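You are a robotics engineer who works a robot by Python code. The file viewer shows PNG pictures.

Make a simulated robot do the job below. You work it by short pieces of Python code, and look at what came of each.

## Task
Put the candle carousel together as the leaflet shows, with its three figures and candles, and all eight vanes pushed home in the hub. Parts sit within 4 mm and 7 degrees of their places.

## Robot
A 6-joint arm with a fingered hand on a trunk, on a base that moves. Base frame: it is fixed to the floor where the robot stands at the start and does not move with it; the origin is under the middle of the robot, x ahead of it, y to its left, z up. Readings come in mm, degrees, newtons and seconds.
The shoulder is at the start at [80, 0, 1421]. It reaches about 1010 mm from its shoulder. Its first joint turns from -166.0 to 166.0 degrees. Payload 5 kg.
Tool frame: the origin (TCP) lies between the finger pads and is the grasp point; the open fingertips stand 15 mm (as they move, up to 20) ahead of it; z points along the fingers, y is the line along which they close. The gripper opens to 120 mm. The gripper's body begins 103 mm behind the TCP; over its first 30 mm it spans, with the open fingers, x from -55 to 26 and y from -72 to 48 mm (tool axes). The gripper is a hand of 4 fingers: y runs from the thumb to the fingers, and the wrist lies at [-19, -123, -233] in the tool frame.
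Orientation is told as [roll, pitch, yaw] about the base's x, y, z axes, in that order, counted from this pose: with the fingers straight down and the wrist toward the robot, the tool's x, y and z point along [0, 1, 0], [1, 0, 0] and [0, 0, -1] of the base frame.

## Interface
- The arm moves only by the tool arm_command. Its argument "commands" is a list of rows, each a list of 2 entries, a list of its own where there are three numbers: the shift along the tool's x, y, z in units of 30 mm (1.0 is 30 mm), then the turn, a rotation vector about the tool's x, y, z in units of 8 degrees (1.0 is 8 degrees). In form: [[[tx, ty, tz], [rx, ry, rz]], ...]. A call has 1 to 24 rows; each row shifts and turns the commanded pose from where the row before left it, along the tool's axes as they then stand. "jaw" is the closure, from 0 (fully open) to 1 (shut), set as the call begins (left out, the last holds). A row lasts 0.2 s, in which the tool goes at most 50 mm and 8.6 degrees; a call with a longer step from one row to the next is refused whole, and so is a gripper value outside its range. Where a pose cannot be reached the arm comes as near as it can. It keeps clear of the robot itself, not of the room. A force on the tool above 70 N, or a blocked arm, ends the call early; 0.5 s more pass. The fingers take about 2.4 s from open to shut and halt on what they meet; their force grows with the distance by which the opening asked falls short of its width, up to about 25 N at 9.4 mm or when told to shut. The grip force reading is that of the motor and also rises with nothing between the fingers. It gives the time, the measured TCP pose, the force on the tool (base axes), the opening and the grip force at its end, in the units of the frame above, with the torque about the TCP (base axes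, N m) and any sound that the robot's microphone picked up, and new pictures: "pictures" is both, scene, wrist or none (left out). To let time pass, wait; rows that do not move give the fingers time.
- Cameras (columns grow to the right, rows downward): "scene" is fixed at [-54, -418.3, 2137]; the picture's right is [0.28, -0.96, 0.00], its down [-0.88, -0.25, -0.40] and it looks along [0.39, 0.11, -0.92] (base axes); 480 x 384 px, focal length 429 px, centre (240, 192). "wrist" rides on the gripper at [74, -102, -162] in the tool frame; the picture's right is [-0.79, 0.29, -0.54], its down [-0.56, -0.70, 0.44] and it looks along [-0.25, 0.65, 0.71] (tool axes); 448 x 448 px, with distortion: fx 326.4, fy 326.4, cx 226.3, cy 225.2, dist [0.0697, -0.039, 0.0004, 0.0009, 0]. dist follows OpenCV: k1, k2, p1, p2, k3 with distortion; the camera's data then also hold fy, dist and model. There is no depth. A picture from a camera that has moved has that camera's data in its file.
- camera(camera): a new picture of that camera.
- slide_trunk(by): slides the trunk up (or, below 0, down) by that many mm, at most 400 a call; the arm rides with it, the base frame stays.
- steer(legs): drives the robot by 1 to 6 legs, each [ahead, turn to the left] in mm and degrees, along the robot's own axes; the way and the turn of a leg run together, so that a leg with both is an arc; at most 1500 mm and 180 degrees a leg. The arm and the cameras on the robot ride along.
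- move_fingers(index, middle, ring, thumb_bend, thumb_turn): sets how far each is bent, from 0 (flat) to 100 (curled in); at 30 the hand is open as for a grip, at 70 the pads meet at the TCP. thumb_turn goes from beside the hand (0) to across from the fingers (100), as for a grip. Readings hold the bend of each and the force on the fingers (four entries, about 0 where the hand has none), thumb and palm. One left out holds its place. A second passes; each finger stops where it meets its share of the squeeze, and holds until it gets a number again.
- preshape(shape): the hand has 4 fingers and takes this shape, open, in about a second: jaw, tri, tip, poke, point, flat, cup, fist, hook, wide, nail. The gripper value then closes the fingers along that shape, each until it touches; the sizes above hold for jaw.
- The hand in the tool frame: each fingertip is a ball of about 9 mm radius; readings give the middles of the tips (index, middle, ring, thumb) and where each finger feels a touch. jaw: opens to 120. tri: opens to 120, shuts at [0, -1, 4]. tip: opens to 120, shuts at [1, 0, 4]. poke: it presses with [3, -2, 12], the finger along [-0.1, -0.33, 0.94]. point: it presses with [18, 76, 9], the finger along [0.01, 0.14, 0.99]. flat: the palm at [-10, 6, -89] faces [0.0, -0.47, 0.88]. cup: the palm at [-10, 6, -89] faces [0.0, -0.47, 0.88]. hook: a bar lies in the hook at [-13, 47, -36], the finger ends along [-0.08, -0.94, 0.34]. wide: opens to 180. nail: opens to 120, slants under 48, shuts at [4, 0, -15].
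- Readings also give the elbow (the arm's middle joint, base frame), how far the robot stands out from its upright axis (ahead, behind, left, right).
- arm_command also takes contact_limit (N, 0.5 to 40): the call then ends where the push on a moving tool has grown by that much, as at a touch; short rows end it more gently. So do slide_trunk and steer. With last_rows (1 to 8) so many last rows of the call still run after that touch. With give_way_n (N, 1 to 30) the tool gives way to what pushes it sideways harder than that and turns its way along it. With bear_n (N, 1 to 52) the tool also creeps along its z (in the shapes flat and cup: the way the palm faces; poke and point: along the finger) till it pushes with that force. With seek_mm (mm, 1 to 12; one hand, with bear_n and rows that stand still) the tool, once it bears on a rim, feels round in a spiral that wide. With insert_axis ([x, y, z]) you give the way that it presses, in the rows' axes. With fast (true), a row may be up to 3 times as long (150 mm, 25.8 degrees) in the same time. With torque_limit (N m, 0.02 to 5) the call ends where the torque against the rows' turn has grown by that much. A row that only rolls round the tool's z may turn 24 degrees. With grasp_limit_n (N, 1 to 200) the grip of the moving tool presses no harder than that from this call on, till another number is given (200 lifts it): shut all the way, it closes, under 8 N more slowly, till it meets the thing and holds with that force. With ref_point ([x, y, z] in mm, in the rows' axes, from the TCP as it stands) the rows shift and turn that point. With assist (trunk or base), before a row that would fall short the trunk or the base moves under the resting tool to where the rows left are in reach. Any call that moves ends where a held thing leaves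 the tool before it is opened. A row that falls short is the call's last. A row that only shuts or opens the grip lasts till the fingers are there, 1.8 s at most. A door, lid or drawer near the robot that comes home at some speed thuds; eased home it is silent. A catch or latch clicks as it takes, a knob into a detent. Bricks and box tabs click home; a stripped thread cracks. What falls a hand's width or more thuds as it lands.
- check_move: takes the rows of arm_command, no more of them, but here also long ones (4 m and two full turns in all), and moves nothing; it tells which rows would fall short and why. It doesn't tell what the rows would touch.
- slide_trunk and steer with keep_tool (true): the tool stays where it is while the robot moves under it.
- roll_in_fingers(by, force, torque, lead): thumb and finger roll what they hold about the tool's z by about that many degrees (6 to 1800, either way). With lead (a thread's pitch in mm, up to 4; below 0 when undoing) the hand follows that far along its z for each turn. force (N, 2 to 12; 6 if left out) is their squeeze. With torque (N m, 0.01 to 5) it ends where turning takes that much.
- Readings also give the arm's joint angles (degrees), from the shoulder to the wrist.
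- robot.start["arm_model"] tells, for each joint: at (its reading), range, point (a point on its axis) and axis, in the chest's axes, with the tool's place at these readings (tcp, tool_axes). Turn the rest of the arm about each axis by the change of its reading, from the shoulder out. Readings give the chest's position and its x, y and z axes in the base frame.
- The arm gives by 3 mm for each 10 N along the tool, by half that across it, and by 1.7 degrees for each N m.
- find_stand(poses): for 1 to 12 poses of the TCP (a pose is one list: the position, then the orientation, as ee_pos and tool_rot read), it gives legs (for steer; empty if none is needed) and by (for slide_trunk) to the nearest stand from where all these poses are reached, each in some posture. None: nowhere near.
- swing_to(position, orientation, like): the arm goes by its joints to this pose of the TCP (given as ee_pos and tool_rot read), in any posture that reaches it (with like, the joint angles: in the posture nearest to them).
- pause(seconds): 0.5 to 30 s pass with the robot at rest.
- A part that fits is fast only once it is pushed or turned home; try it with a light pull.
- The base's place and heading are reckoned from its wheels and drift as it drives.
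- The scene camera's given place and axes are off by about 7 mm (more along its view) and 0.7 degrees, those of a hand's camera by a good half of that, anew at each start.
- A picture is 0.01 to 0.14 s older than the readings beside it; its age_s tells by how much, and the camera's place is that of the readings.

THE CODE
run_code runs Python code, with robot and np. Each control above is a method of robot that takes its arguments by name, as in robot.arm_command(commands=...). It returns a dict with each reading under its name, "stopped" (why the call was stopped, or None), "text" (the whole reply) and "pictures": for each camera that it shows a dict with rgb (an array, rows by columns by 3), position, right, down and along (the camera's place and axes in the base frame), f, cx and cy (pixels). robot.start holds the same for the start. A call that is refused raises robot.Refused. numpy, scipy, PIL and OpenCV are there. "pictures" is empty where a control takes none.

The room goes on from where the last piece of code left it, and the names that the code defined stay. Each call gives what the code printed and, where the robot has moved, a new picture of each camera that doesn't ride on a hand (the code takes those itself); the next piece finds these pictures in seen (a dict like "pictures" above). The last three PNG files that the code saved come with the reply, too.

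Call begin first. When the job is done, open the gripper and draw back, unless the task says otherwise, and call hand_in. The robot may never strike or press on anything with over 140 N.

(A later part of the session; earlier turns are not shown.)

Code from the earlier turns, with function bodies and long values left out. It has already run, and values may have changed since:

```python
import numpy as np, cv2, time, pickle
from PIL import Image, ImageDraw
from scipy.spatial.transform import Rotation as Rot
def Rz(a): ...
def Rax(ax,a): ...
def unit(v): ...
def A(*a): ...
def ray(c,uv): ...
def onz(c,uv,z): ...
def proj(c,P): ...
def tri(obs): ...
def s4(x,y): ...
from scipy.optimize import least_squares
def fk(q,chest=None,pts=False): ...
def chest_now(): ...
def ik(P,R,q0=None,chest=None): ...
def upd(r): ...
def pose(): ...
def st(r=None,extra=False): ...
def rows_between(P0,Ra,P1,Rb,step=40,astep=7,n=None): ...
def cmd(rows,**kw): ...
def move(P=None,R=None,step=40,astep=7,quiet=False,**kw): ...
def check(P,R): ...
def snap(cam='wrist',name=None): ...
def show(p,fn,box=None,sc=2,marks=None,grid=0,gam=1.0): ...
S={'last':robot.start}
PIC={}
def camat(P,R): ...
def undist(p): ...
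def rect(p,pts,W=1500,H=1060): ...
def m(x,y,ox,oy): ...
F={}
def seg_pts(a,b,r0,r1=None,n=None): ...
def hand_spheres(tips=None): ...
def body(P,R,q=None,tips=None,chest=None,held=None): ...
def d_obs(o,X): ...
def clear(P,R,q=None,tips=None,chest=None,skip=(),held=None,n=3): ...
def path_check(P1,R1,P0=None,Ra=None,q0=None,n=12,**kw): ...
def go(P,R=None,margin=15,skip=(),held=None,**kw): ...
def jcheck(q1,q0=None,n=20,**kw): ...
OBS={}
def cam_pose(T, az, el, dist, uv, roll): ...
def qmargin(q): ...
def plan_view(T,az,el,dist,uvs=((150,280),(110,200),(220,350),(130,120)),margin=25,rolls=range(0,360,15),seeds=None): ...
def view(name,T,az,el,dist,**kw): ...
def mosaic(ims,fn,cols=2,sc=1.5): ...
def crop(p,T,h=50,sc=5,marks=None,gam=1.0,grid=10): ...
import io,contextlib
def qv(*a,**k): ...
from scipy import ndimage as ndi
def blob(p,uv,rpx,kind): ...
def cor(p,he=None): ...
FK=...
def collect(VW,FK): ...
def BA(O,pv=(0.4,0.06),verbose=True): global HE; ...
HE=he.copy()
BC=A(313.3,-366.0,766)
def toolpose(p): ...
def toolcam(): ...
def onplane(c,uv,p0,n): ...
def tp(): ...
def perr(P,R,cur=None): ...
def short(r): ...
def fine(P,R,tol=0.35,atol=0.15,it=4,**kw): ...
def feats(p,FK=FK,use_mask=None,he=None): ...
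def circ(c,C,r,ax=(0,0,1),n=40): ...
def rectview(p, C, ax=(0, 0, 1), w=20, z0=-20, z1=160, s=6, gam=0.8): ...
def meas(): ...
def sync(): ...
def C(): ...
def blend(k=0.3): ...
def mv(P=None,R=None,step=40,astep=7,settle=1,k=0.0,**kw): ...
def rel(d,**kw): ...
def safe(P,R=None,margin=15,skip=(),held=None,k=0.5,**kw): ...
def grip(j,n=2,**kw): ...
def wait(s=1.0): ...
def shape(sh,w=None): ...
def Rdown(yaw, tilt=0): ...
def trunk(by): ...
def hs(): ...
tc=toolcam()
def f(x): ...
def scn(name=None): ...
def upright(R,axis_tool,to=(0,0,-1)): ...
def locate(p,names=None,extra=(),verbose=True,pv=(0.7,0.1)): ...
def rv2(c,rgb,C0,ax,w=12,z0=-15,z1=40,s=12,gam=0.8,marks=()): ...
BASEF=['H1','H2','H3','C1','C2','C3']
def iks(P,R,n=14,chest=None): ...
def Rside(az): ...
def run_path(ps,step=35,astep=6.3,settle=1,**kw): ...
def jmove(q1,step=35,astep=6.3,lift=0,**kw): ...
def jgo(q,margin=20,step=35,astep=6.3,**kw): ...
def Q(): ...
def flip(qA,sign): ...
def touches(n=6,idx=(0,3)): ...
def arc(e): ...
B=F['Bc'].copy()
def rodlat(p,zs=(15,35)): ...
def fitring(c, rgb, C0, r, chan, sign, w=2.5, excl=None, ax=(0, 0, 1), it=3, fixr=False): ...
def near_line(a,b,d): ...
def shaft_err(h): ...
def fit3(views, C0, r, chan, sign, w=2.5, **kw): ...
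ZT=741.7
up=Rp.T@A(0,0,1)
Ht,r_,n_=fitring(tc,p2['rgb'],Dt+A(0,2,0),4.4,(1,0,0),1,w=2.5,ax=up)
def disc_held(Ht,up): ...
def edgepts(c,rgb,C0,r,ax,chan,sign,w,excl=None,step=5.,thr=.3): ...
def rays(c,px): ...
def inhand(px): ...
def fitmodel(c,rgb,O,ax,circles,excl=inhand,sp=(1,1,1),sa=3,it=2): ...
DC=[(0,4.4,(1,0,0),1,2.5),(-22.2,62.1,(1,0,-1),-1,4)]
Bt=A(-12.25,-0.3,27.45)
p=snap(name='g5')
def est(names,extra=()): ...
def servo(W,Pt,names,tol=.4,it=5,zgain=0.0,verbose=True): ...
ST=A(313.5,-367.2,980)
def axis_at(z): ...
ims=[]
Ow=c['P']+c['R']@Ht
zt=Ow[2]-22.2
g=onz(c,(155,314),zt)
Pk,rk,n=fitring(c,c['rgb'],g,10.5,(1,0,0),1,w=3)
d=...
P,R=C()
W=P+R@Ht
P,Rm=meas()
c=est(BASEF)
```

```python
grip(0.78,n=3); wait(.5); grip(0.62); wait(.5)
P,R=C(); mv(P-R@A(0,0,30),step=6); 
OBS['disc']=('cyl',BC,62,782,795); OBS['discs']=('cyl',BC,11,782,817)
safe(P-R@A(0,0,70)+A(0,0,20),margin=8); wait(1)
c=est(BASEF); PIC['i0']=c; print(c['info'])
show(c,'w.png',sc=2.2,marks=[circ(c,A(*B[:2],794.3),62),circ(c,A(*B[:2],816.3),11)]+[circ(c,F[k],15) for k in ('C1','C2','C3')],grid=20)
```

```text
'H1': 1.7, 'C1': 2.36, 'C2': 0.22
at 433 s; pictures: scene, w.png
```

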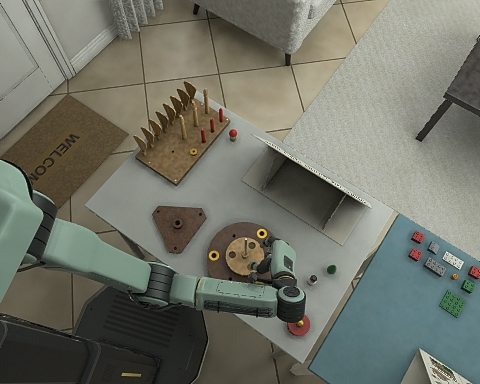

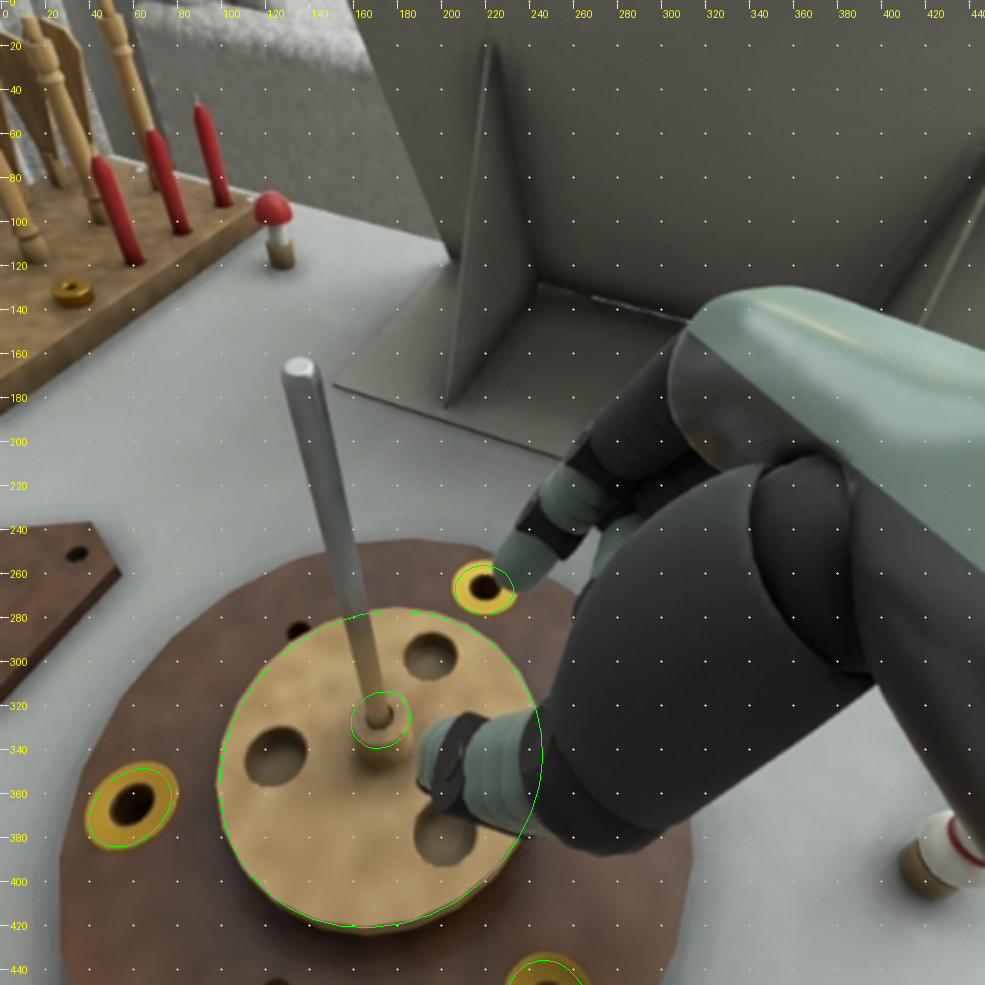

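```python
with contextlib.redirect_stdout(io.StringIO()):
    VS=[locate(PIC[k],BASEF) for k in ['bs1','tr1','d2','sh4','c2']]
for k in ['C1','C2','C3']:
    vs=[c for c in VS if (proj(c,F[k])>30).all() and (proj(c,F[k])<420).all() and not inhand([proj(c,F[k])])[0]]
    print(k,F[k]); fit3(vs,F[k],16,(0,1,-1),-1,w=3); fit3(vs,F[k],8,(1,0,0),1,w=3)
for k in ['H1','H2','H3']:
    vs=[c for c in VS if (proj(c,F[k])>10).all() and (proj(c,F[k])<440).all() and not inhand([proj(c,F[k])])[0]]
    print(k,F[k]); fit3(vs,F[k],4.8,(1,0,0),1,w=2)
SN=A(301.3,-594.2,742); TR=A(354.7,-649.7,742); MU=A(748,-200.5,742)
ims=[rectview(PIC[k],SN,z0=-12,z1=85,s=6,w=20) for k in ['fg1','d2','e0','f0']]+[rectview(PIC[k],TR,z0=-12,z1=85,s=6,w=20) for k in ['fg1','e0','f0']]+[rectview(PIC[k],MU,z0=-12,z1=85,s=6,w=20) for k in ['g0','h_tip','l1','i0','v1b']]
mosaic(ims,'t.png',cols=6,sc=1)
```

```text
C1 [ 409.82 -398.48  766.99]
[ 410.06 -398.8   766.92] [(np.float64(16.96), 72), (np.float64(17.01), 64), (np.float64(17.04), 72), (np.float64(17.07), 69)] [[-0.0, -0.1], [0.1, 0.1], [-0.1, -0.0], [0.0, 0.0]]
[ 410.03 -398.8   766.66] [(np.float64(8.11), 72), (np.float64(7.75), 60), (np.float64(8.03), 72), (np.float64(7.26), 68)] [[-0.0, -0.0], [0.0, 0.1], [-0.0, 0.0], [0.0, -0.0]]
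C2 [ 292.75 -265.82  766.98]
[ 292.94 -266.45  766.8 ] [(np.float64(16.96), 72), (np.float64(17.04), 72)] [[0.0, 0.1], [0.0, -0.0]]
[ 292.89 -266.44  766.57] [(np.float64(8.36), 72), (np.float64(8.11), 72)] [[0.0, 0.1], [0.0, -0.0]]
C3 [ 236.71 -433.57  767.13]
[ 237.04 -433.96  767.55] [(np.float64(16.97), 72), (np.float64(16.95), 72)] [[-0.0, 0.2], [0.1, -0.1]]
[ 237.03 -433.92  767.27] [(np.float64(8.2), 72), (np.float64(7.85), 72)] [[-0.0, 0.2], [0.1, -0.1]]
H1 [ 376.16 -310.77  765.98]
[ 376.11 -310.85  766.02] [(np.float64(5.66), 72), (np.float64(5.62), 72), (np.float64(4.64), 66)] [[-0.1, 0.2], [-0.1, 0.0], [0.1, -0.0]]
H2 [ 330.12 -448.59  766.23]
[ 330.12 -448.76  766.2 ] [(np.float64(5.52), 72), (np.float64(5.36), 65), (np.float64(5.26), 72), (np.float64(4.49), 66)] [[0.0, -0.0], [-0.1, 0.2], [0.0, 0.1], [0.1, -0.1]]
H3 [ 234.12 -339.67  766.08]
[ 243.2  -297.1   987.94] [(np.float64(5.78), 72)] [[0.0, -0.0]]
at 433 s; pictures: t.png
```

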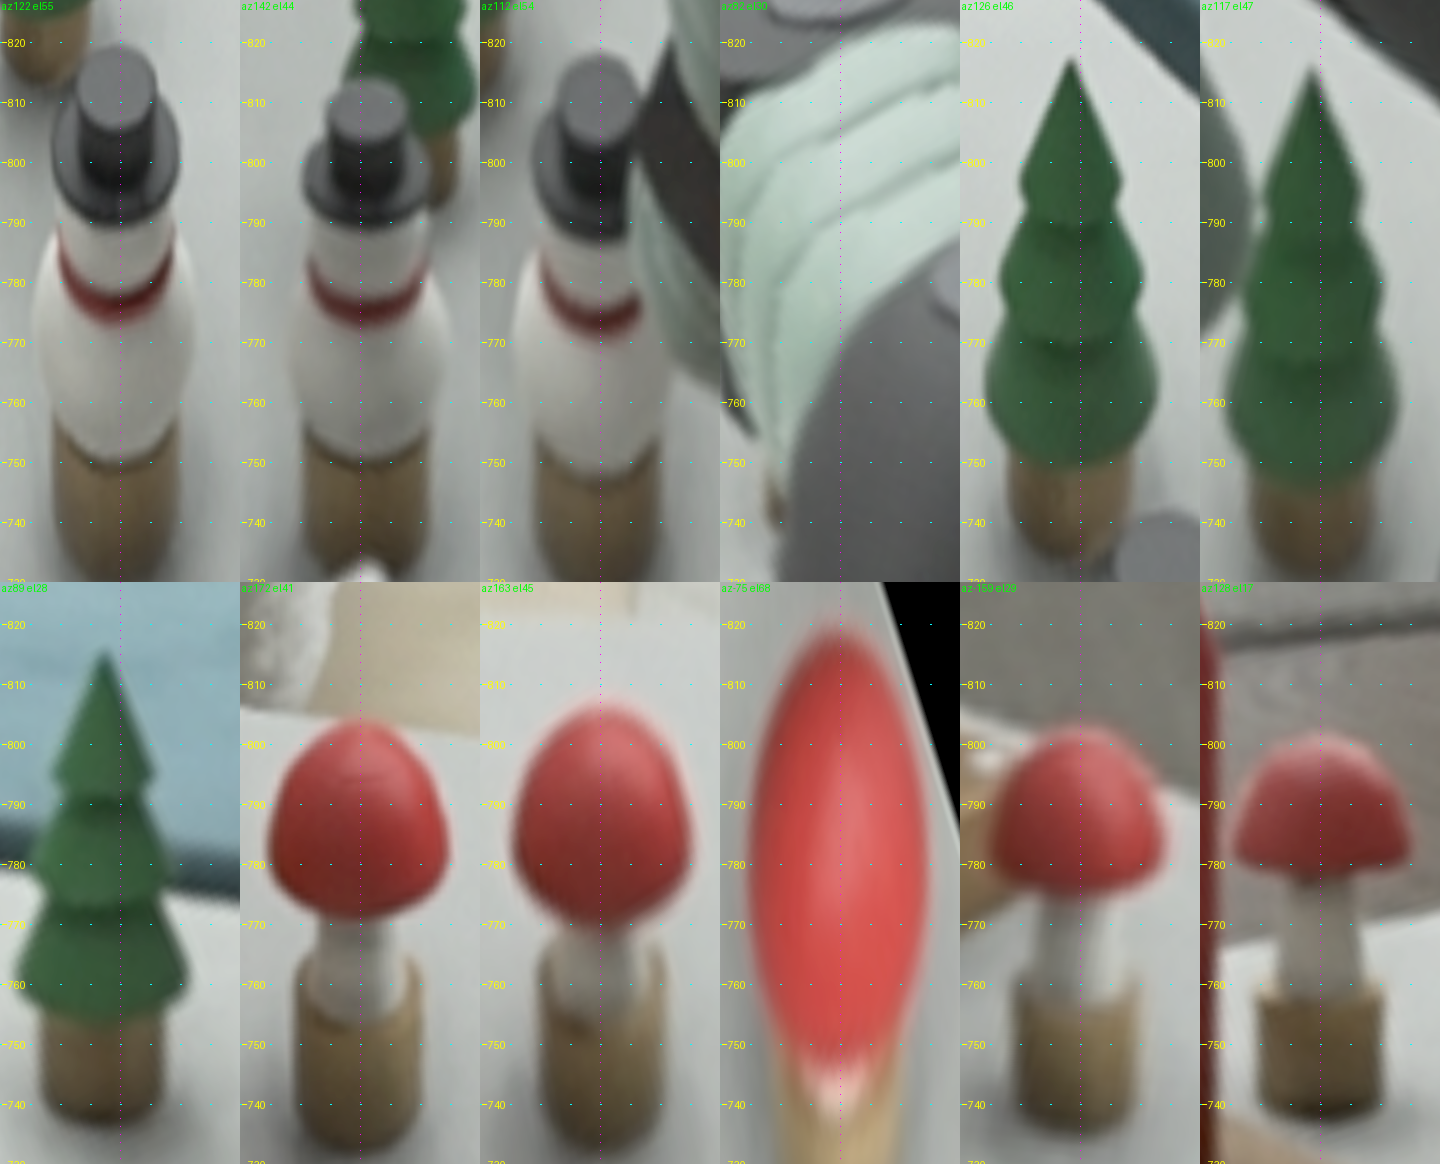

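```python
F.update(C1=A(410.05,-398.8,766.9),C2=A(292.9,-266.45,766.9),C3=A(237.0,-433.9,766.9),H1=A(376.1,-310.85,766.1),H2=A(330.1,-448.75,766.1),H3=A(234.1,-339.7,766.1)); BC=np.mean([F[k] for k in BASEF],0); print(BC)
lib12 = r'''
RINGS={}
def locate2(p,names,excl=inhand,pv=(0.7,0.1),verbose=True,w0=None):
    x=np.zeros(6); tc=toolcam()
    for k in range(2):
        c=cor(p,HE+x); E=[]
        for n in names:
            Cc,r,ch,sg=RINGS[n]; uv=proj(c,Cc)
            if (Cc-c['position'])@c['along']<60 or uv.min()<-25 or uv.max()>473: continue
            ex=lambda px: excl(px)|occluded(c,px,Cc,n)
            e=edgepts(c,p['rgb'],Cc,r,(0,0,1),ch,sg,min(w0 or 3,r*.7) if k==0 else 1.5,ex,step=max(5.,60/r),thr=.4)
            if len(e)>=5: E.append((n,e))
        def f(x):
            c=cor(p,HE+x); out=[]
            for n,e in E:
                Cc,r=RINGS[n][:2]; D=rays(c,e); X=c['position']+D*((Cc[2]-c['position'][2])/D[:,2])[:,None]; out.append((np.linalg.norm(X-Cc,axis=1)-r)/.5)
            return np.r_[np.concatenate(out) if out else [],x[:3]/pv[0],x[3:]/pv[1]]
        s=least_squares(f,x,loss='cauchy',f_scale=1); x=s.x
    c=cor(p,HE+x); Mt=np.array([tc['right'],tc['down'],tc['along']]).T; M=np.array([c['right'],c['down'],c['along']]).T
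    c['R']=M@Mt.T; c['P']=c['position']-c['R']@tc['position']; i=0; info={}
    for n,e in E: rr=s.fun[i:i+len(e)]*.5; i+=len(e); info[n]=(int((abs(rr)<.5).sum()),len(e))
    c['info']=str(info); c['E']=E
    if verbose: print('locate2',x,info,'dP',c['P']-S['cmd'][0],'dR',np.degrees(Rot.from_matrix(c['R']@S['cmd'][1].T).as_rotvec()))
    return c
def occluded(c,px,Cc,name):
    D=rays(c,px); X=c['position']+D*((Cc[2]-c['position'][2])/D[:,2])[:,None]; out=np.zeros(len(px),bool)
    t=np.linspace(0.015,.95,90); Y=(X[:,None,:]+(c['position']-X)[:,None,:]*t[None,:,None]).reshape(-1,3)
    for k,o in OBS.items():
        if k in('table','base','rack','blue') or (o[0]=='cyl' and o[4]<Cc[2]+2): continue
        out|=(d_obs(o,Y)<1).reshape(len(px),-1).any(1)
    return out
def est(names,**kw): return locate2(snap(),names,verbose=False,**kw)
'''
open('lib12.py','w').write(lib12); exec(lib12)
for k in ('C1','C2','C3'): RINGS[k]=(F[k],17.0,(0,1,-1),-1)
for k in ('H1','H2','H3'): RINGS[k]=(F[k],5.5,(1,0,0),1)
OBS['disc']=('cyl',BC,62,782,795); OBS['shaft']=('cyl',BC,4.5,ZT,980)
c=locate2(PIC['i0'],BASEF)
O,a,E,e=fitmodel(c,c['rgb'],A(*BC[:2],794.5),(0,0,1),[(0,62.1,(0,1,0),-1,4)],sp=(.3,.3,3),sa=.3); print('disc top',O,e)
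PK={}
for n,th in dict(A=101.5,B=-18.5,C=-138.5).items():
    g=A(BC[0]+41.5*np.cos(np.radians(th)),BC[1]+41.5*np.sin(np.radians(th)),O[2]); Pk,rk,nn=fitring(c,c['rgb'],g,11.6,(1,0,0),1,w=3.5,excl=inhand); d=Pk-BC; PK[n]=Pk; print(n,Pk,rk,nn,np.hypot(*d[:2]),np.degrees(np.arctan2(d[1],d[0])))
tipsF=[[1,26,5],[-11,-4,-56],[-33,-8,-66],[0,-28,3]]; T0=A(1.2,-0.6,4.2)
def ev(G,yaw,tilt,skip=(),q0=None,chest=None,tips=None):
    R=Rdown(yaw,tilt); P=np.array(G)-R@T0; az=np.degrees(np.arctan2(P[1],P[0]-80))
    q,e=ik(P,R,q0 if q0 is not None else [-az,15,0,80,0,-70,np.clip(az-yaw,-160,160)],chest)
    print(yaw,tilt,q,round(e,1),clear(P,R,q,tips or tipsF,chest,skip=skip,n=3)); return q
print('mush'); [ev(A(748,-200.5,766),y,t,('mush','table')) for y,t in[(-20,0),(-20,10),(0,10),(-40,10)]]
print('C'); [ev(PK['C']+A(0,0,14),y,t,('disc',)) for y,t in[(-48,0),(-48,10),(90,-35)]]
print('tree'); [ev(A(354,-650,773),y,t,('tree','table')) for y,t in[(-70,-35),(-100,-35),(-40,-35),(-10,-35)]]
print('B'); [ev(PK['B']+A(0,0,21),y,t,('disc',)) for y,t in[(-108,-35),(-90,-35),(-70,-35)]]
print('snow'); [ev(A(301,-594,788),y,t,('snow','table')) for y,t in[(-70,-35),(-40,-35),(-10,-35),(20,-35)]]
print('A'); [ev(PK['A']+A(0,0,36),y,t,('disc',)) for y,t in[(11,-35),(-15,-35),(30,-35)]]
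```

```text
[ 313.38 -366.41  766.5 ]
locate2 [-0.02  0.05  0.39 -0.02  0.02 -0.03] {'H1': (21, 27), 'C1': (32, 32), 'C2': (72, 72), 'C3': (23, 23)} dP [-1.11  0.32 -0.68] dR [-0.03  0.05  0.02]
disc top [ 313.   -365.92  795.44] 0.22209148915483468
A [ 304.54 -325.77  795.44] 11.586045069092737 72 41.590004039391424 102.26386258945858
B [ 351.77 -378.93  795.44] 11.621880518947066 54 40.381765250429254 -18.06044092003144
C [ 282.18 -393.35  795.44] 11.495161601400477 54 41.21874710527175 -139.18987395516314
mush
-20 0 [ 18.07  32.92   0.    43.23  -1.86 -39.19   2.97] 0.0 [(41.1, 'post1', 'cam'), (42.4, 'rack', 'f0'), (46.2, 'cand3', 'palm')]
-20 10 [ 22.14  33.67   0.    40.59  15.12 -38.08  -7.69] 0.0 [(24.7, 'leaflet', 'wrist'), (43.2, 'rack', 'f0'), (60.7, 'cand3', 'f0')]
0 10 [ 25.62  48.12   0.    11.93  41.14 -35.7  -51.13] 1.3 [(-21.3, 'leaflet', 'wrist'), (29.9, 'rack', 'f0'), (46.2, 'cand3', 'f0')]
-40 10 [ 17.55  30.3    0.    46.59  -9.22 -39.49  30.93] 0.0 [(34.1, 'rack', 'th'), (39.6, 'leaflet', 'palm'), (46.0, 'cand2', 'th')]
C
-48 0 [ 71.61  -6.61   0.   105.26  15.44 -64.83 -25.95] 0.0 [(11.2, 'shaft', 'palm'), (29.1, 'discs', 'f0'), (32.6, 'base', 'f0')]
-48 10 [ 77.73  -4.07   0.   101.51  26.53 -69.62 -29.52] 0.0 [(29.0, 'discs', 'f0'), (30.0, 'shaft', 'palm'), (32.6, 'base', 'f0')]
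90 -35 [  79.8    21.18    0.     64.03   38.83 -115.   -172.  ] 20.0 [(7.6, 'shaft', 'f2'), (10.5, 'discs', 'f0'), (25.7, 'bearing', 'f0')]
tree
-70 -35 [ 55.36  46.88   0.    11.93 -61.96 -41.69  44.81] 7.9 [(29.6, 'snow', 'th'), (36.0, 'strut1', 'palm'), (39.1, 'shaft', 'farm')]
-100 -35 [ 54.1   49.82   0.    11.92 -54.58 -60.17  60.23] 62.2 [(-18.8, 'strut1', 'wrist'), (1.0, 'leaflet', 'wrist'), (35.4, 'blue', 'f0')]
-40 -35 [ 61.84  27.98   0.    47.58 -24.04 -29.63 -17.9 ] 0.0 [(-6.7, 'shaft', 'farm'), (9.3, 'snow', 'th'), (52.6, 'strut1', 'palm')]
-10 -35 [ 71.17  27.04   0.    49.18  33.04 -34.16 -93.79] 0.0 [(-3.8, 'snow', 'th'), (55.4, 'shaft', 'farm'), (57.3, 'strut1', 'f0')]
B
-108 -35 [  35.3    20.76    0.     66.79  -46.93 -103.3    55.9 ] 0.0 [(14.0, 'strut0', 'cam'), (23.1, 'shaft', 'f2'), (28.2, 'discs', 'f0')]
-90 -35 [ 33.29  12.69   0.    78.52 -49.14 -93.81  42.37] 0.0 [(20.8, 'discs', 'th'), (25.5, 'shaft', 'f2'), (37.9, 'bearing', 'th')]
-70 -35 [ 33.14   3.98   0.    89.71 -47.53 -80.54  27.36] 0.0 [(11.5, 'discs', 'th'), (18.1, 'shaft', 'th'), (33.5, 'bearing', 'th')]
snow
-70 -35 [ 56.4   23.26   0.    58.01 -45.63 -55.17  19.75] 0.0 [(-18.2, 'shaft', 'farm'), (-11.3, 'tree', 'f0'), (60.6, 'base', 'th')]
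-40 -35 [ 64.31  13.76   0.    72.24 -15.78 -38.65 -28.32] 0.0 [(5.3, 'shaft', 'farm'), (8.4, 'tree', 'f0'), (52.3, 'discs', 'cam')]
-10 -35 [ 75.08  13.86   0.    72.1   30.21 -44.47 -90.93] 0.0 [(31.1, 'tree', 'f0'), (57.3, 'hub', 'th'), (74.2, 'shaft', 'cam')]
20 -35 [  82.88   23.56    0.     57.54   49.02  -65.8  -129.86] 0.0 [(42.8, 'tree', 'f2'), (45.1, 'hub', 'th'), (66.8, 'base', 'f0')]
A
11 -35 [  70.57  -18.97    0.    114.21   36.99  -61.35 -101.74] 0.0 [(23.9, 'shaft', 'f2'), (30.5, 'discs', 'f0'), (53.1, 'bearing', 'f0')]
-15 -35 [ 52.51 -21.92   0.   116.23   0.23 -45.17 -49.64] 0.0 [(14.3, 'shaft', 'f2'), (20.3, 'discs', 'f0'), (47.6, 'bearing', 'f0')]
30 -35 [  78.22  -12.76    0.    109.34   46.49  -80.19 -121.67] 0.0 [(25.6, 'discs', 'th'), (26.6, 'shaft', 'f2'), (52.3, 'bearing', 'th')]
at 433 s; pictures: none, as the robot has not moved
```

```python
def goto_pose(P,R,q0=None,margin=15,held=None,skip=(),**kw):
    az=np.degrees(np.arctan2(P[1],P[0]-80)); yw=np.degrees(np.arctan2(R[1,1],R[0,1]))
    q,e=ik(P,R,q0 if q0 is not None else [-az,15,0,80,0,-70,np.clip((az-yw+180)%360-180,-160,160)])
    assert e<.5 and q[1]>-16,(q,e)
    with contextlib.redirect_stdout(io.StringIO()) as f:
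        try: jgo(q,margin=margin,held=held,skip=skip,**kw)
        except Exception as ex: err=ex
        else: err=None
    if err: print(f.getvalue()); raise err
    mv(P,R,k=.5); return q
FK['M']=(15,'red')
Rp=Rdown(-30,8); G=A(MU[0],MU[1],766.3); Pg=G-Rp@T0
safe(C()[0]+A(0,-40,40),margin=8); grip(0.55)
q=ev(G,-30,8,('mush','table'))
qm=A(75,10,0,115,20,-100,-20); print(jcheck(qm),fk(qm)[0]); jgo(qm)
goto_pose(Pg+A(0,0,70),Rp,q); wait(.5)
p=snap(name='m0'); c=cor(p)
mosaic([show(p,None,sc=1.6),rectview(p,MU,z0=-20,z1=85,s=6,w=25)],'w.png',sc=1)
```

```text
-30 8 [ 19.13  31.47   0.    44.95  -0.42 -38.68  13.78] 0.0 [(38.8, 'rack', 'th'), (46.1, 'leaflet', 'palm'), (52.1, 'cand2', 'th')]
(50.9, 'shaft', 'th', 1.0) [ 286.51 -429.17  969.82]

Traceback (most recent call last):
  File "code79", line 17, in <module>
    goto_pose(Pg+A(0,0,70),Rp,q); wait(.5)
    ~~~~~~~~~^^^^^^^^^^^^^^^^^^^
  File "code79", line 10, in goto_pose
    if err: print(f.getvalue()); raise err
                                 ^^^^^^^^^
  File "code79", line 7, in goto_pose
    try: jgo(q,margin=margin,held=held,skip=skip,**kw)
         ~~~^^^^^^^^^^^^^^^^^^^^^^^^^^^^^^^^^^^^^^^^^^
RuntimeError: no clear path (-26.9, 'leaflet', 'palm', 0.85)
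at 437 s; pictures: scene
```

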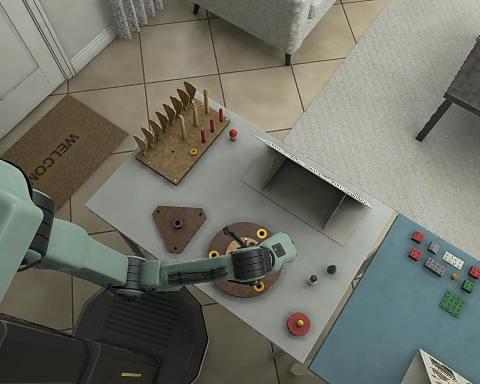

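```python
lib13 = r'''
def seg_ok(q0,q1,margin,m0=None,m1=None,**kw):
    q0=np.array(q0,float); q1=np.array(q1,float)
    Ps=np.array([fk(q0+(q1-q0)*t)[0] for t in np.linspace(0,1,5)]); L=np.linalg.norm(np.diff(Ps,axis=0),axis=1).sum()+2.5*np.abs(q1-q0)[4:].max()
    n=int(L/12)+3; ts=np.linspace(0,1,n+1)[1:]; ts=ts[np.argsort((np.arange(n)*0.618)%1)]
    for t in ts:
        q=q0+(q1-q0)*t; P,R=fk(q); mg=margin
        if m0 is not None: mg=min(mg,m0-2+t*L*.15)
        if m1 is not None: mg=min(mg,m1-2+(1-t)*L*.15)
        if clear(P,R,q,n=1,**kw)[0][0]<mg: return False
    return True
def plan(q1,margin=25,tries=150,**kw):
    q0=Q(); q1=np.array(q1,float); m0=clear(*fk(q0),q0,n=1,**kw)[0][0]; m1=clear(*fk(q1),q1,n=1,**kw)[0][0]
    assert min(m0,m1)>2,(m0,m1)
    if seg_ok(q0,q1,margin,m0,m1,**kw): return [q1]
    rng=np.random.default_rng(0); sg=np.sign(q0[5])
    def good(q): return q[1]>-13 and qmargin(q)>2 and q[5]*sg>15 and q[3]>12
    def cands(qa,qb,m,first):
        out=[]
        P,R=fk(qa)
        for i in range(tries):
            if i<5: d=A(0,0,40+45*i)
            else: d=A(rng.normal(0,80),rng.normal(0,80),rng.uniform(20,280))
            q,e=ik(P+d,R,qa)
            if i>=25: q=q+(qb-q)*rng.uniform(0,.5)
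            if not good(q) or clear(*fk(q),q,n=1,**kw)[0][0]<margin: continue
            if seg_ok(qa,q,margin,m,None,**kw): out.append(q)
            if len(out)>=14: break
        return out
    A0=[q0]+cands(q0,q1,m0,True); A1=[q1]+cands(q1,q0,m1,False)
    cost=lambda a,b: np.linalg.norm(fk(a)[0]-fk(b)[0])+np.abs(a-b).max()*2
    prs=sorted([(cost(q0,a)+cost(a,b)+cost(b,q1),i,j) for i,a in enumerate(A0) for j,b in enumerate(A1)])
    for _,i,j in prs:
        if (i or j) and seg_ok(A0[i],A1[j],margin,m0 if i==0 else None,m1 if j==0 else None,**kw):
            return ([A0[i]] if i else [])+[A1[j]]+([q1] if j else [])
    raise RuntimeError('no path %d %d'%(len(A0),len(A1)))
def jgo(q,margin=25,step=35,astep=6.3,**kw):
    for w in plan(q,margin,**kw): r=jmove(w,step,astep)
    return r
def goto_pose(P,R,q0=None,margin=25,**kw):
    az=np.degrees(np.arctan2(P[1],P[0]-80)); yw=np.degrees(np.arctan2(R[1,1],R[0,1]))
    q,e=ik(P,R,q0 if q0 is not None else [-az,15,0,80,0,-70,np.clip((az-yw+180)%360-180,-160,160)])
    assert e<.5 and q[1]>-16,(q,e)
    jgo(q,margin=margin,**kw); mv(P,R,k=.5); return q
'''
open('lib13.py','w').write(lib13); exec(lib13)
t0=time.time(); q1,e=ik(Pg+A(0,0,70),Rp,q); pl=plan(q1); print([fk(x)[0] for x in pl],time.time()-t0)
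goto_pose(Pg+A(0,0,70),Rp,q); wait(.5)
p=snap(name='m0'); c=cor(p)
mosaic([show(p,None,sc=1.6),rectview(p,MU,z0=-20,z1=85,s=6,w=25)],'w.png',sc=1)
```

```text
[array([ 509.87, -382.57, 1111.7 ]), array([ 747.63, -202.34, 1015.29]), array([ 747.63, -202.34,  840.29])] 2.2622427940368652
at 444 s; pictures: scene, w.png
```

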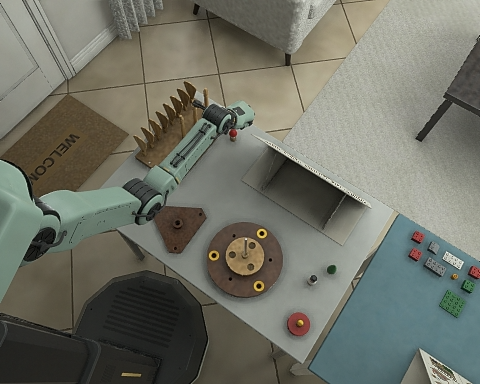

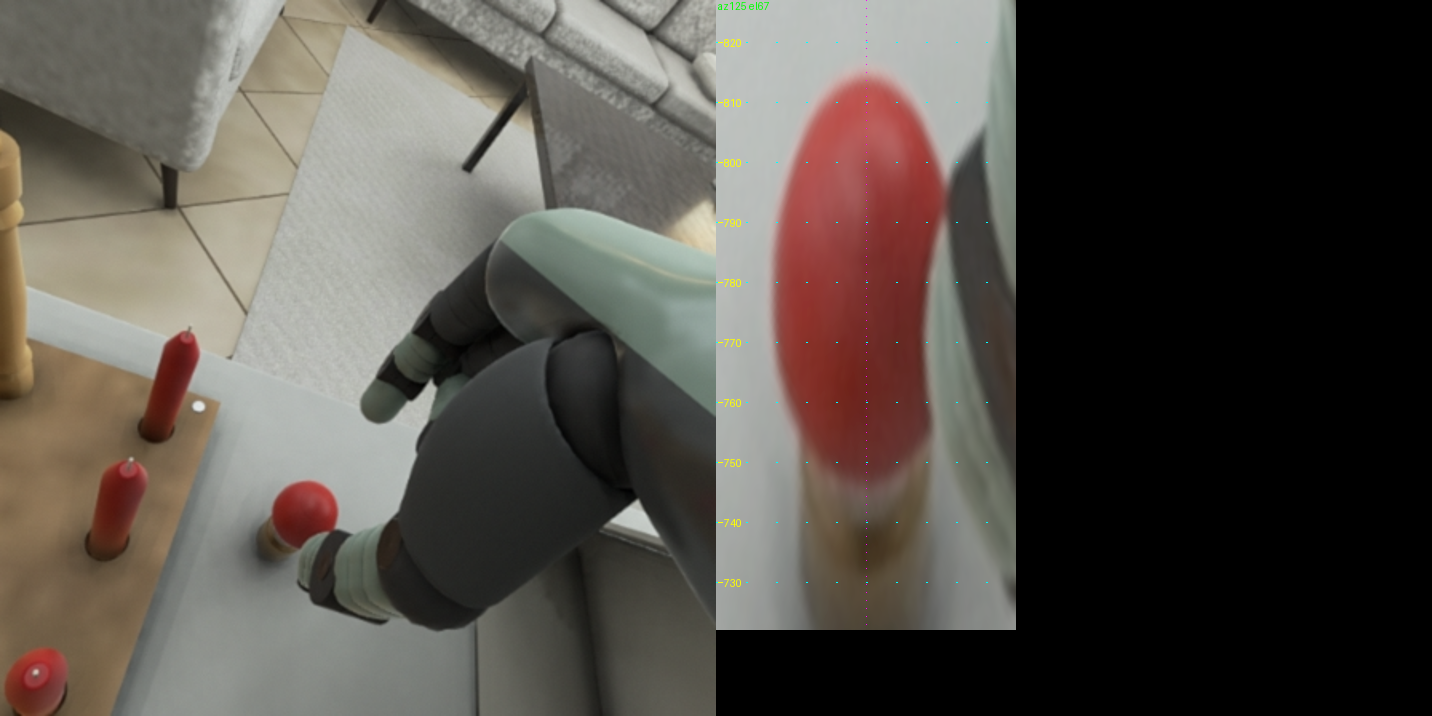

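```python
r=mv(Pg+A(0,0,10),Rp,step=12,k=.5); r=mv(Pg,Rp,step=5,contact_limit=3); grip(0.68); wait(.5)
p0=snap(name='m1'); Pm,Rm=meas(); print(Pm-Pg)
r=grip(1.0,n=3,grasp_limit_n=7); wait(1.5); T=touches(3); hs(); p1=snap(name='m2')
rel((0,0,10),step=2); T=touches(3); p2=snap(name='m3')
up=Rm.T@A(0,0,1); Ft=Rm.T@(MU-Pm); print(Ft); mk=[circ(tc,Ft,10.7,up),circ(tc,Ft+up*18,10.7,up),circ(tc,Ft+up*40,15,up)]
mosaic([show(x,None,box=(170,240,280,350),sc=4.2,marks=mk,grid=20) for x in (p0,p1,p2)],'w.png',cols=3,sc=1)
```

```text
[-0.87  0.51 -0.09]
touch [[2.7, 10.0, -1.4], [2.1, -15.0, -4.8]] tips [[2.0, 11.5, 5.4], [0.5, -18.0, 3.5]] w 12.8 fF [7.5, 0.0, 0.0, 0.0, 6.7, 0.0] Fm [-0.14  0.14  0.82]
w 12.8 ff 6.9 tips [2.0, 11.5, 5.4] [-12.5, -1.6, -69.1] [0.5, -18.0, 3.5] fF [7.5, 0.0, 0.0, 0.0, 6.7, 0.0] F [-0.5, -0.7, 1.3] M [0.05, 0.03, -0.02] [('mean force', [0.2, 0.38, 0.89]), ('touch', [[2.4, 10.1, -1.7], None, None, [1.9, -14.9, -4.6]])]
touch [[2.8, 10.4, -0.8], [2.2, -15.1, -4.8]] tips [[2.0, 11.5, 5.4], [0.5, -18.0, 3.5]] w 12.8 fF [7.5, 0.0, 0.2, 0.0, 6.8, 0.0] Fm [ 0.06  0.08 -0.2 ]
[-2.15  0.35 28.17]
at 456 s; pictures: scene, w.png
```

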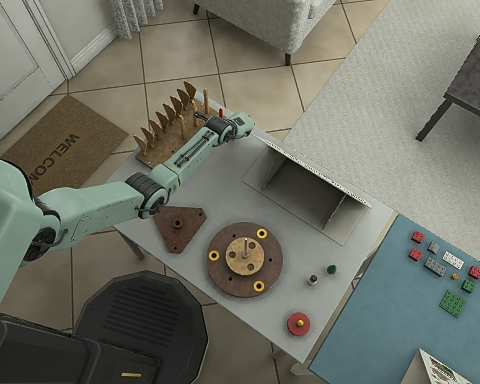

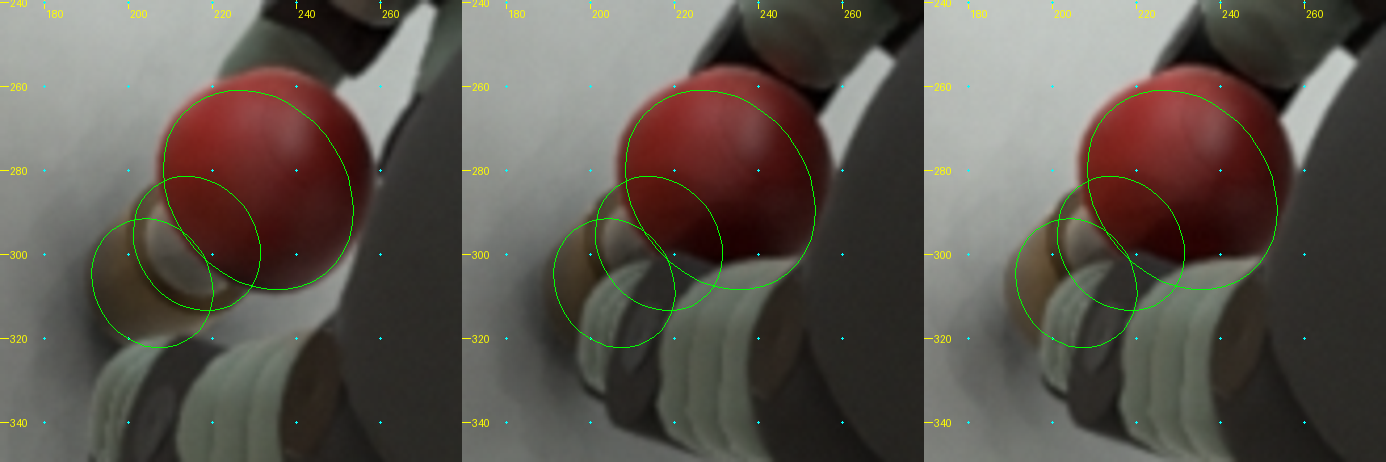

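```python
rel((0,0,45),step=10); wait(.5); p3=snap(name='m4')
def silh(c,Ft,up,prof,n=60):
    # outline of a body of revolution (convex hull of rings)
    pts=np.vstack([circ(c,Ft+up*h,r,up,n) for h,r in prof]); hull=cv2.convexHull(pts.astype(np.float32)).reshape(-1,2); return np.vstack([hull,hull[:1]])
PL=[(0,10.0),(0.8,10.75),(18,10.75)]; CAP=[(39.5,14.3),(41,15),(46,14),(51,12),(55,9),(58,4.5),(59,0.1)]
Ft2=Ft+A(1.3,0,0); up2=unit(Ft+up*45-Ft2)
mosaic([show(p0,None,box=(180,245,270,335),sc=8,marks=[silh(tc,Ft,up,PL),silh(tc,Ft,up,CAP)],grid=10,gam=.7),show(p3,None,box=(180,245,270,335),sc=8,marks=[silh(tc,Ft2,up2,PL),silh(tc,Ft2,up2,CAP)],grid=10,gam=.7)],'w.png',sc=1)
```

```text
at 458 s; pictures: scene, w.png
```

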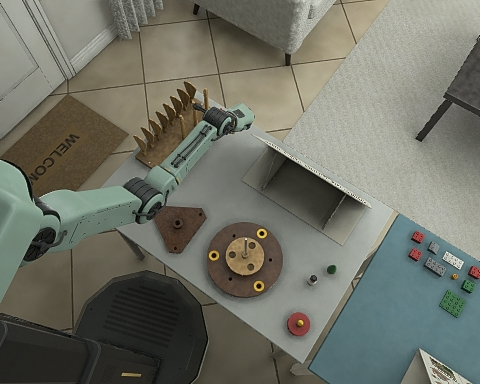

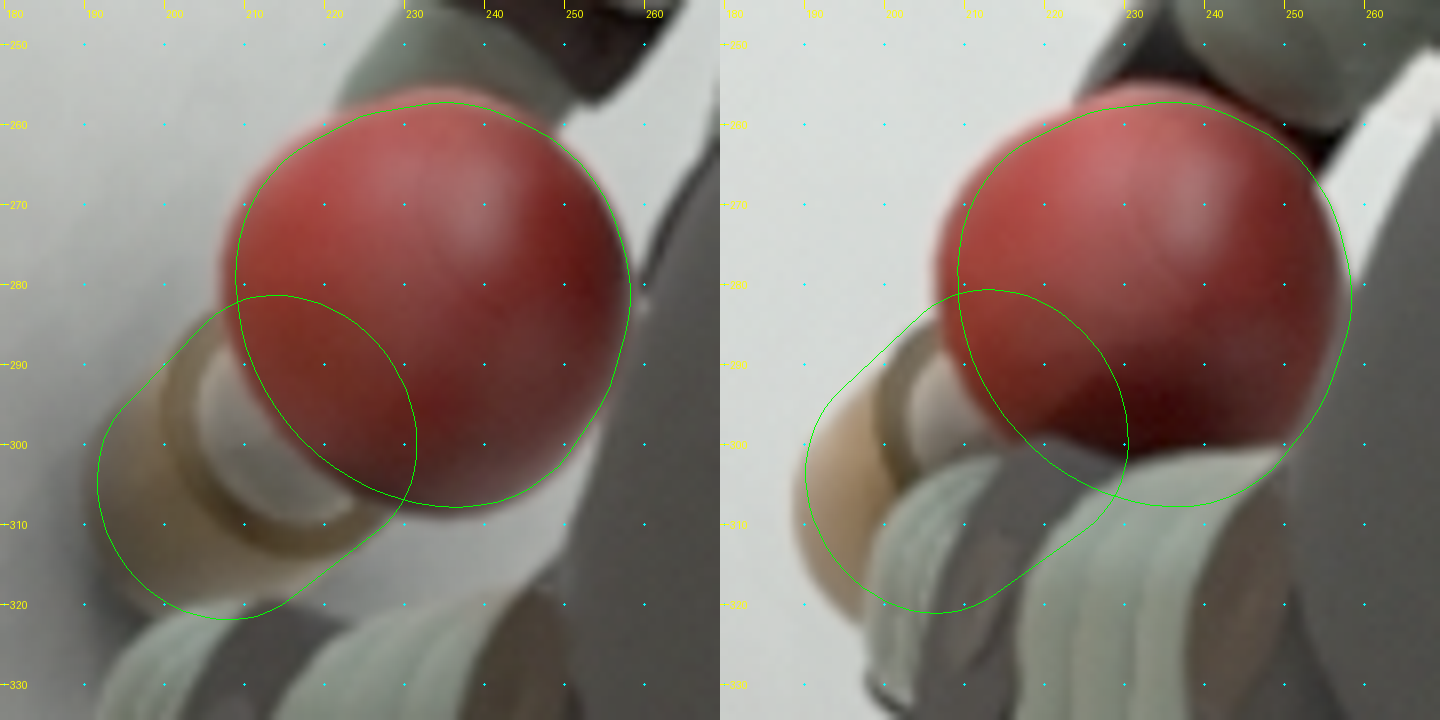

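```python
lib14 = r'''
def hullpts(c,Ft,up,prof,n=48):
    P3=[]; ax=unit(up); e1=unit(np.cross([0.01,1,0.02],ax)); e2=np.cross(ax,e1); t=np.linspace(0,2*np.pi,n,endpoint=False)[:,None]
    pts=np.vstack([proj(c,Ft+ax*h+r*(np.cos(t)*e1+np.sin(t)*e2)) for h,r in prof])
    return cv2.convexHull(pts.astype(np.float32)).reshape(-1,2).astype(float)
def sdist(H,px):
    a=H; b=np.roll(H,-1,0); e=b-a; L=np.linalg.norm(e,axis=1); k=L>1e-4; a=a[k]; e=e[k]/L[k,None]; nrm=np.stack([e[:,1],-e[:,0]],1)
    if ((a-a.mean(0))*nrm).sum()<0: nrm=-nrm
    return np.einsum('ijk,jk->ij',px[:,None,:]-a[None],nrm).max(1)
THUMB=np.array([(448,150),(330,200),(275,240),(257,275),(250,297),(215,297),(203,302),(194,320),(196,337),(205,350),(245,368),(280,380),(310,368),(395,315),(448,405)],np.float32)
def inpoly(poly,px): return np.array([cv2.pointPolygonTest(np.array(poly,np.float32),(float(u),float(v)),False)>=0 for u,v in px],bool)
def fitsil(c,rgb,Ft,up,parts,Ltop,excl=None,w=3.5,sp=(2,1.5),grow=0.0,it=3,fixtop=False):
    excl=excl or (lambda px:inpoly(THUMB,px))
    F0=np.array(Ft,float); a0=unit(up); e1=unit(np.cross([0.01,1,0.02],a0)); e2=np.cross(a0,e1); x=np.zeros(4)
    img=cv2.GaussianBlur(np.sqrt(rgb.astype(np.float32)/255)*255,(0,0),.5)
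    def un(x): Fx=F0+x[0]*e1+x[1]*e2; return Fx,unit(F0+a0*Ltop+x[2]*e1+x[3]*e2-Fx)
    for k in range(it):
        Fx,a=un(x); Hs=[hullpts(c,Fx,a,p) for p in parts]; E=[]; ww=w if k==0 else max(1.5,w*.55)
        for i,H in enumerate(Hs):
            Hc=np.vstack([H,H[:1]]); s=np.r_[0,np.cumsum(np.linalg.norm(np.diff(Hc,axis=0),axis=1))]; t=np.arange(0,s[-1],1.5)
            f=lambda t:np.stack([np.interp(t%s[-1],s,Hc[:,0]),np.interp(t%s[-1],s,Hc[:,1])],1)
            px=f(t); tg=f(t+1)-f(t-1); tg/=np.linalg.norm(tg,axis=1)[:,None]; nn=np.stack([tg[:,1],-tg[:,0]],1)
            ok=~excl(px)&(px.min(1)>4)&(px.max(1)<444)
            for j,H2 in enumerate(Hs):
                if j!=i: ok&=sdist(H2,px)>1.5
            px=px[ok]; nn=nn[ok]
            if len(px)<3: E.append(np.zeros((0,2))); continue
            o=np.arange(-ww,ww+.01,.1); uv=px[:,None,:]+nn[:,None,:]*o[None,:,None]
            pr=np.stack([ndi.map_coordinates(img[...,ch],[uv[...,1],uv[...,0]],order=3,mode='nearest') for ch in range(3)],-1)
            g=np.linalg.norm(np.gradient(ndi.gaussian_filter1d(pr,3,axis=1),axis=1),axis=2); ii=g.argmax(1); good=(ii>1)&(ii<len(o)-2)&(g.max(1)>.35)
            E.append(uv[np.arange(len(px)),ii][good])
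        def f(x):
            Fx,a=un(x); out=[(sdist(hullpts(c,Fx,a,p),e)-grow)/.6 for p,e in zip(parts,E) if len(e)]
            return np.r_[np.concatenate(out),x[:2]/sp[0],x[2:]/(0.05 if fixtop else sp[1])]
        s=least_squares(f,x,loss='cauchy',f_scale=1,diff_step=None,x_scale=1.0,jac=lambda x:np.stack([(f(x+d*.05)-f(x-d*.05))/.1 for d in np.eye(4)],1)); x=s.x
    Fx,a=un(x); return Fx,a,E
def showfit(c,rgb,Fx,a,parts,E,sc=6,pad=12,gam=.7,extra=()):
    Hs=[hullpts(c,Fx,a,p) for p in parts]; al=np.vstack(Hs); lo=al.min(0)-pad; hi=al.max(0)+pad
    im=show(rgb,None,box=(*lo,*hi),sc=sc,marks=[np.vstack([H,H[:1]]) for H in Hs]+list(extra),grid=10,gam=gam); d=ImageDraw.Draw(im); lo=np.round(lo)
    for e in E:
        for u,v in e: x,y=(u-lo[0]+.5)*sc,(v-lo[1]+.5)*sc; d.rectangle((x-1,y-1,x+1,y+1),fill=(255,0,255))
    return im
'''
open('lib14.py','w').write(lib14); exec(lib14)
CAP=[(39.3,14.8),(41,15.4),(46,14.5),(51,12.5),(55,9.3),(58,4.8),(59.2,0.1)]; MP=[PL,CAP]
F0,a0,E0=fitsil(tc,p0['rgb'],Ft,up,MP,45); F1,a1,E1=fitsil(tc,p3['rgb'],Ft2,up2,MP,45); print(F0,np.degrees(a0-up),F1,np.degrees(a1-up))
mosaic([showfit(tc,p0['rgb'],F0,a0,MP,E0,7),showfit(tc,p3['rgb'],F1,a1,MP,E1,7)],'w.png',sc=1)
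Ft,axf=F1,a1; del OBS['mush']
held=seg_pts(Ft+axf*10,Ft+axf*46,12,15)
R=upright(Rdown(-48,8),-axf); W=PK['C']
goto_pose(W+A(0,0,40)-R@Ft,R,held=held,step=25,astep=5,margin=20)
safe(W+A(0,0,5)-R@Ft,R,held=held,margin=2,step=8); wait(.5)
p=snap(name='m5'); c=locate2(p,BASEF); F1,a1,E1=fitsil(tc,p['rgb'],Ft,axf,MP,45); print(F1,c['P']+c['R']@F1-W)
show(p,'w2.png',box=(60,180,330,440),sc=4,marks=[circ(c,PK[k],11.6) for k in PK]+[x for n,e in c['E'] for x in e[::3]])
```

```text
[-1.13 -1.24 28.31] [-0.69  2.17 -0.05] [-1.11 -3.37 28.14] [-0.06  5.38  0.26]
locate2 [-0.48  0.28  0.8   0.01  0.02 -0.01] {'H1': (22, 33), 'H3': (18, 20), 'C1': (66, 66), 'C3': (36, 36)} dP [ 0.24  0.09 -0.43] dR [-0.22 -0.05 -0.11]
[-1.22 -2.51 28.2 ] [ 0.88 -0.48  5.21]
at 469 s; pictures: scene, w.png, w2.png
```

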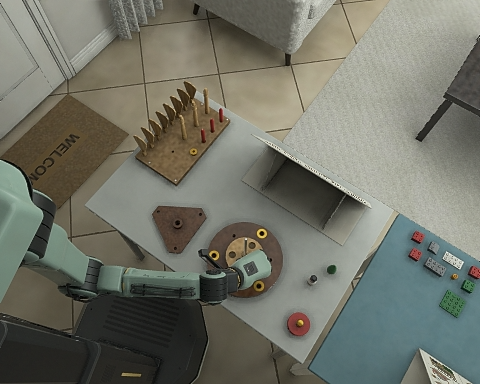

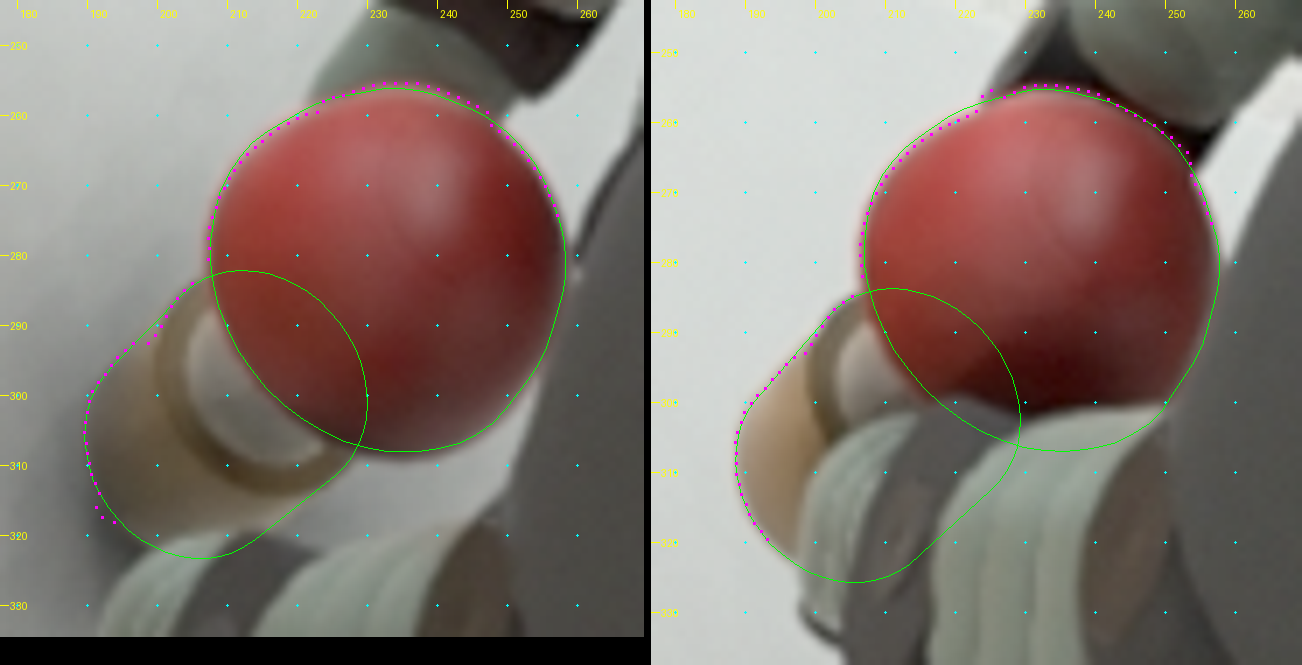

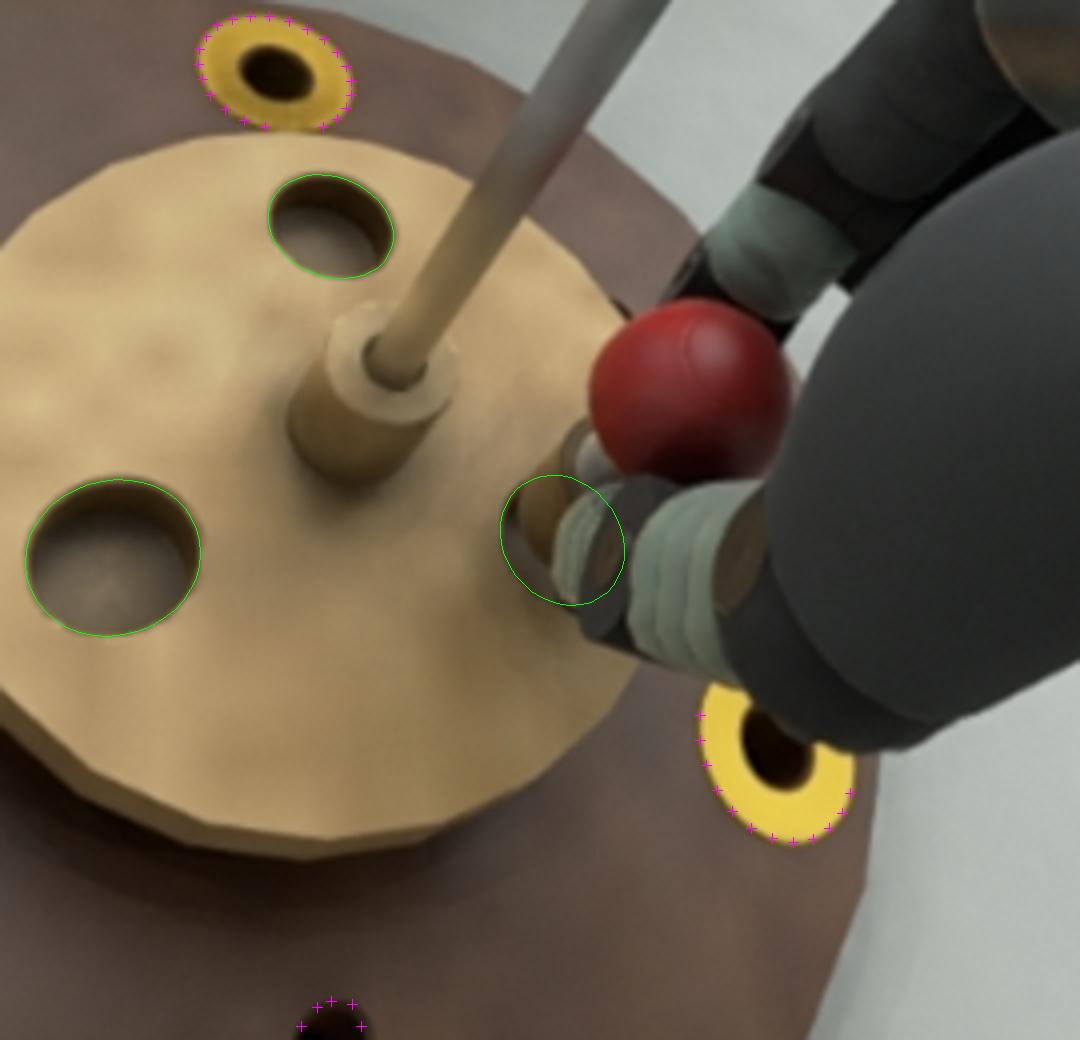

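```python
def servo(W,Pt,names,tol=.35,it=5,zgain=0.0,verbose=True):
    for i in range(it):
        c=est(names); e=np.array(W)-(c['P']+c['R']@Pt)
        if verbose: print('  servo',e,c['info'])
        if np.linalg.norm(e[:2])<tol: break
        rel(e*A(.85,.85,zgain),step=3,settle=2)
    return c,e
def brief(r): print('  stop:',r['stopped'])
Ft=A(-1.9,-1.8,28.4); axf=unit(up+np.radians(A(0.3,3.3,0))); S['cmd']=(c['P'],c['R'])
R=upright(Rdown(-48,8),-axf); mv(W+A(0,0,3.5)-R@Ft,R,step=2,astep=1)
c,e=servo(W+A(0,0,3.5),Ft,BASEF)
r=rel((0,0,-15),step=1.2,contact_limit=2); touches(2); c=est(BASEF); print('foot rel. pocket rim',c['P']+c['R']@Ft-W)
show(c,'w.png',box=(150,230,290,370),sc=6,marks=[circ(c,PK['C'],11.6)],gam=.7)
```

```text
servo [0.24 0.08 0.81] {'H1': (25, 33), 'H3': (23, 25), 'C1': (72, 72), 'C3': (30, 30)}
t 473.9 pos [280.0, -396.3, 815.0] rot [8.5, -3.2, -48.1] F [0.5, 0.9, 1.9] M [0.02, 0.01, -0.02] w 13.0 ff 7.2 stop: stopped in row 14: the force on the tool changed by as much as was asked; the commanded pose now lies on the row's line, as far along as the tool got
    touch : [[2.5, 11.1, -0.8], None, None, [2.5, -14.0, -3.9]]
    stopped in row 14 : the force on the tool changed by as much as was asked; the commanded pose now lies on the row's line, as far along as the tool got
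touch [[2.8, 11.2, -0.6], [1.8, -14.0, -2.6]] tips [[2.4, 13.2, 5.9], [1.1, -16.5, 2.3]] w 13.2 fF [7.5, 0.0, 0.0, 0.1, 7.4, 0.0] Fm [-0.18 -0.29  1.1 ]
foot rel. pocket rim [ -0.76  -0.88 -11.03]
at 475 s; pictures: scene, w.png
```

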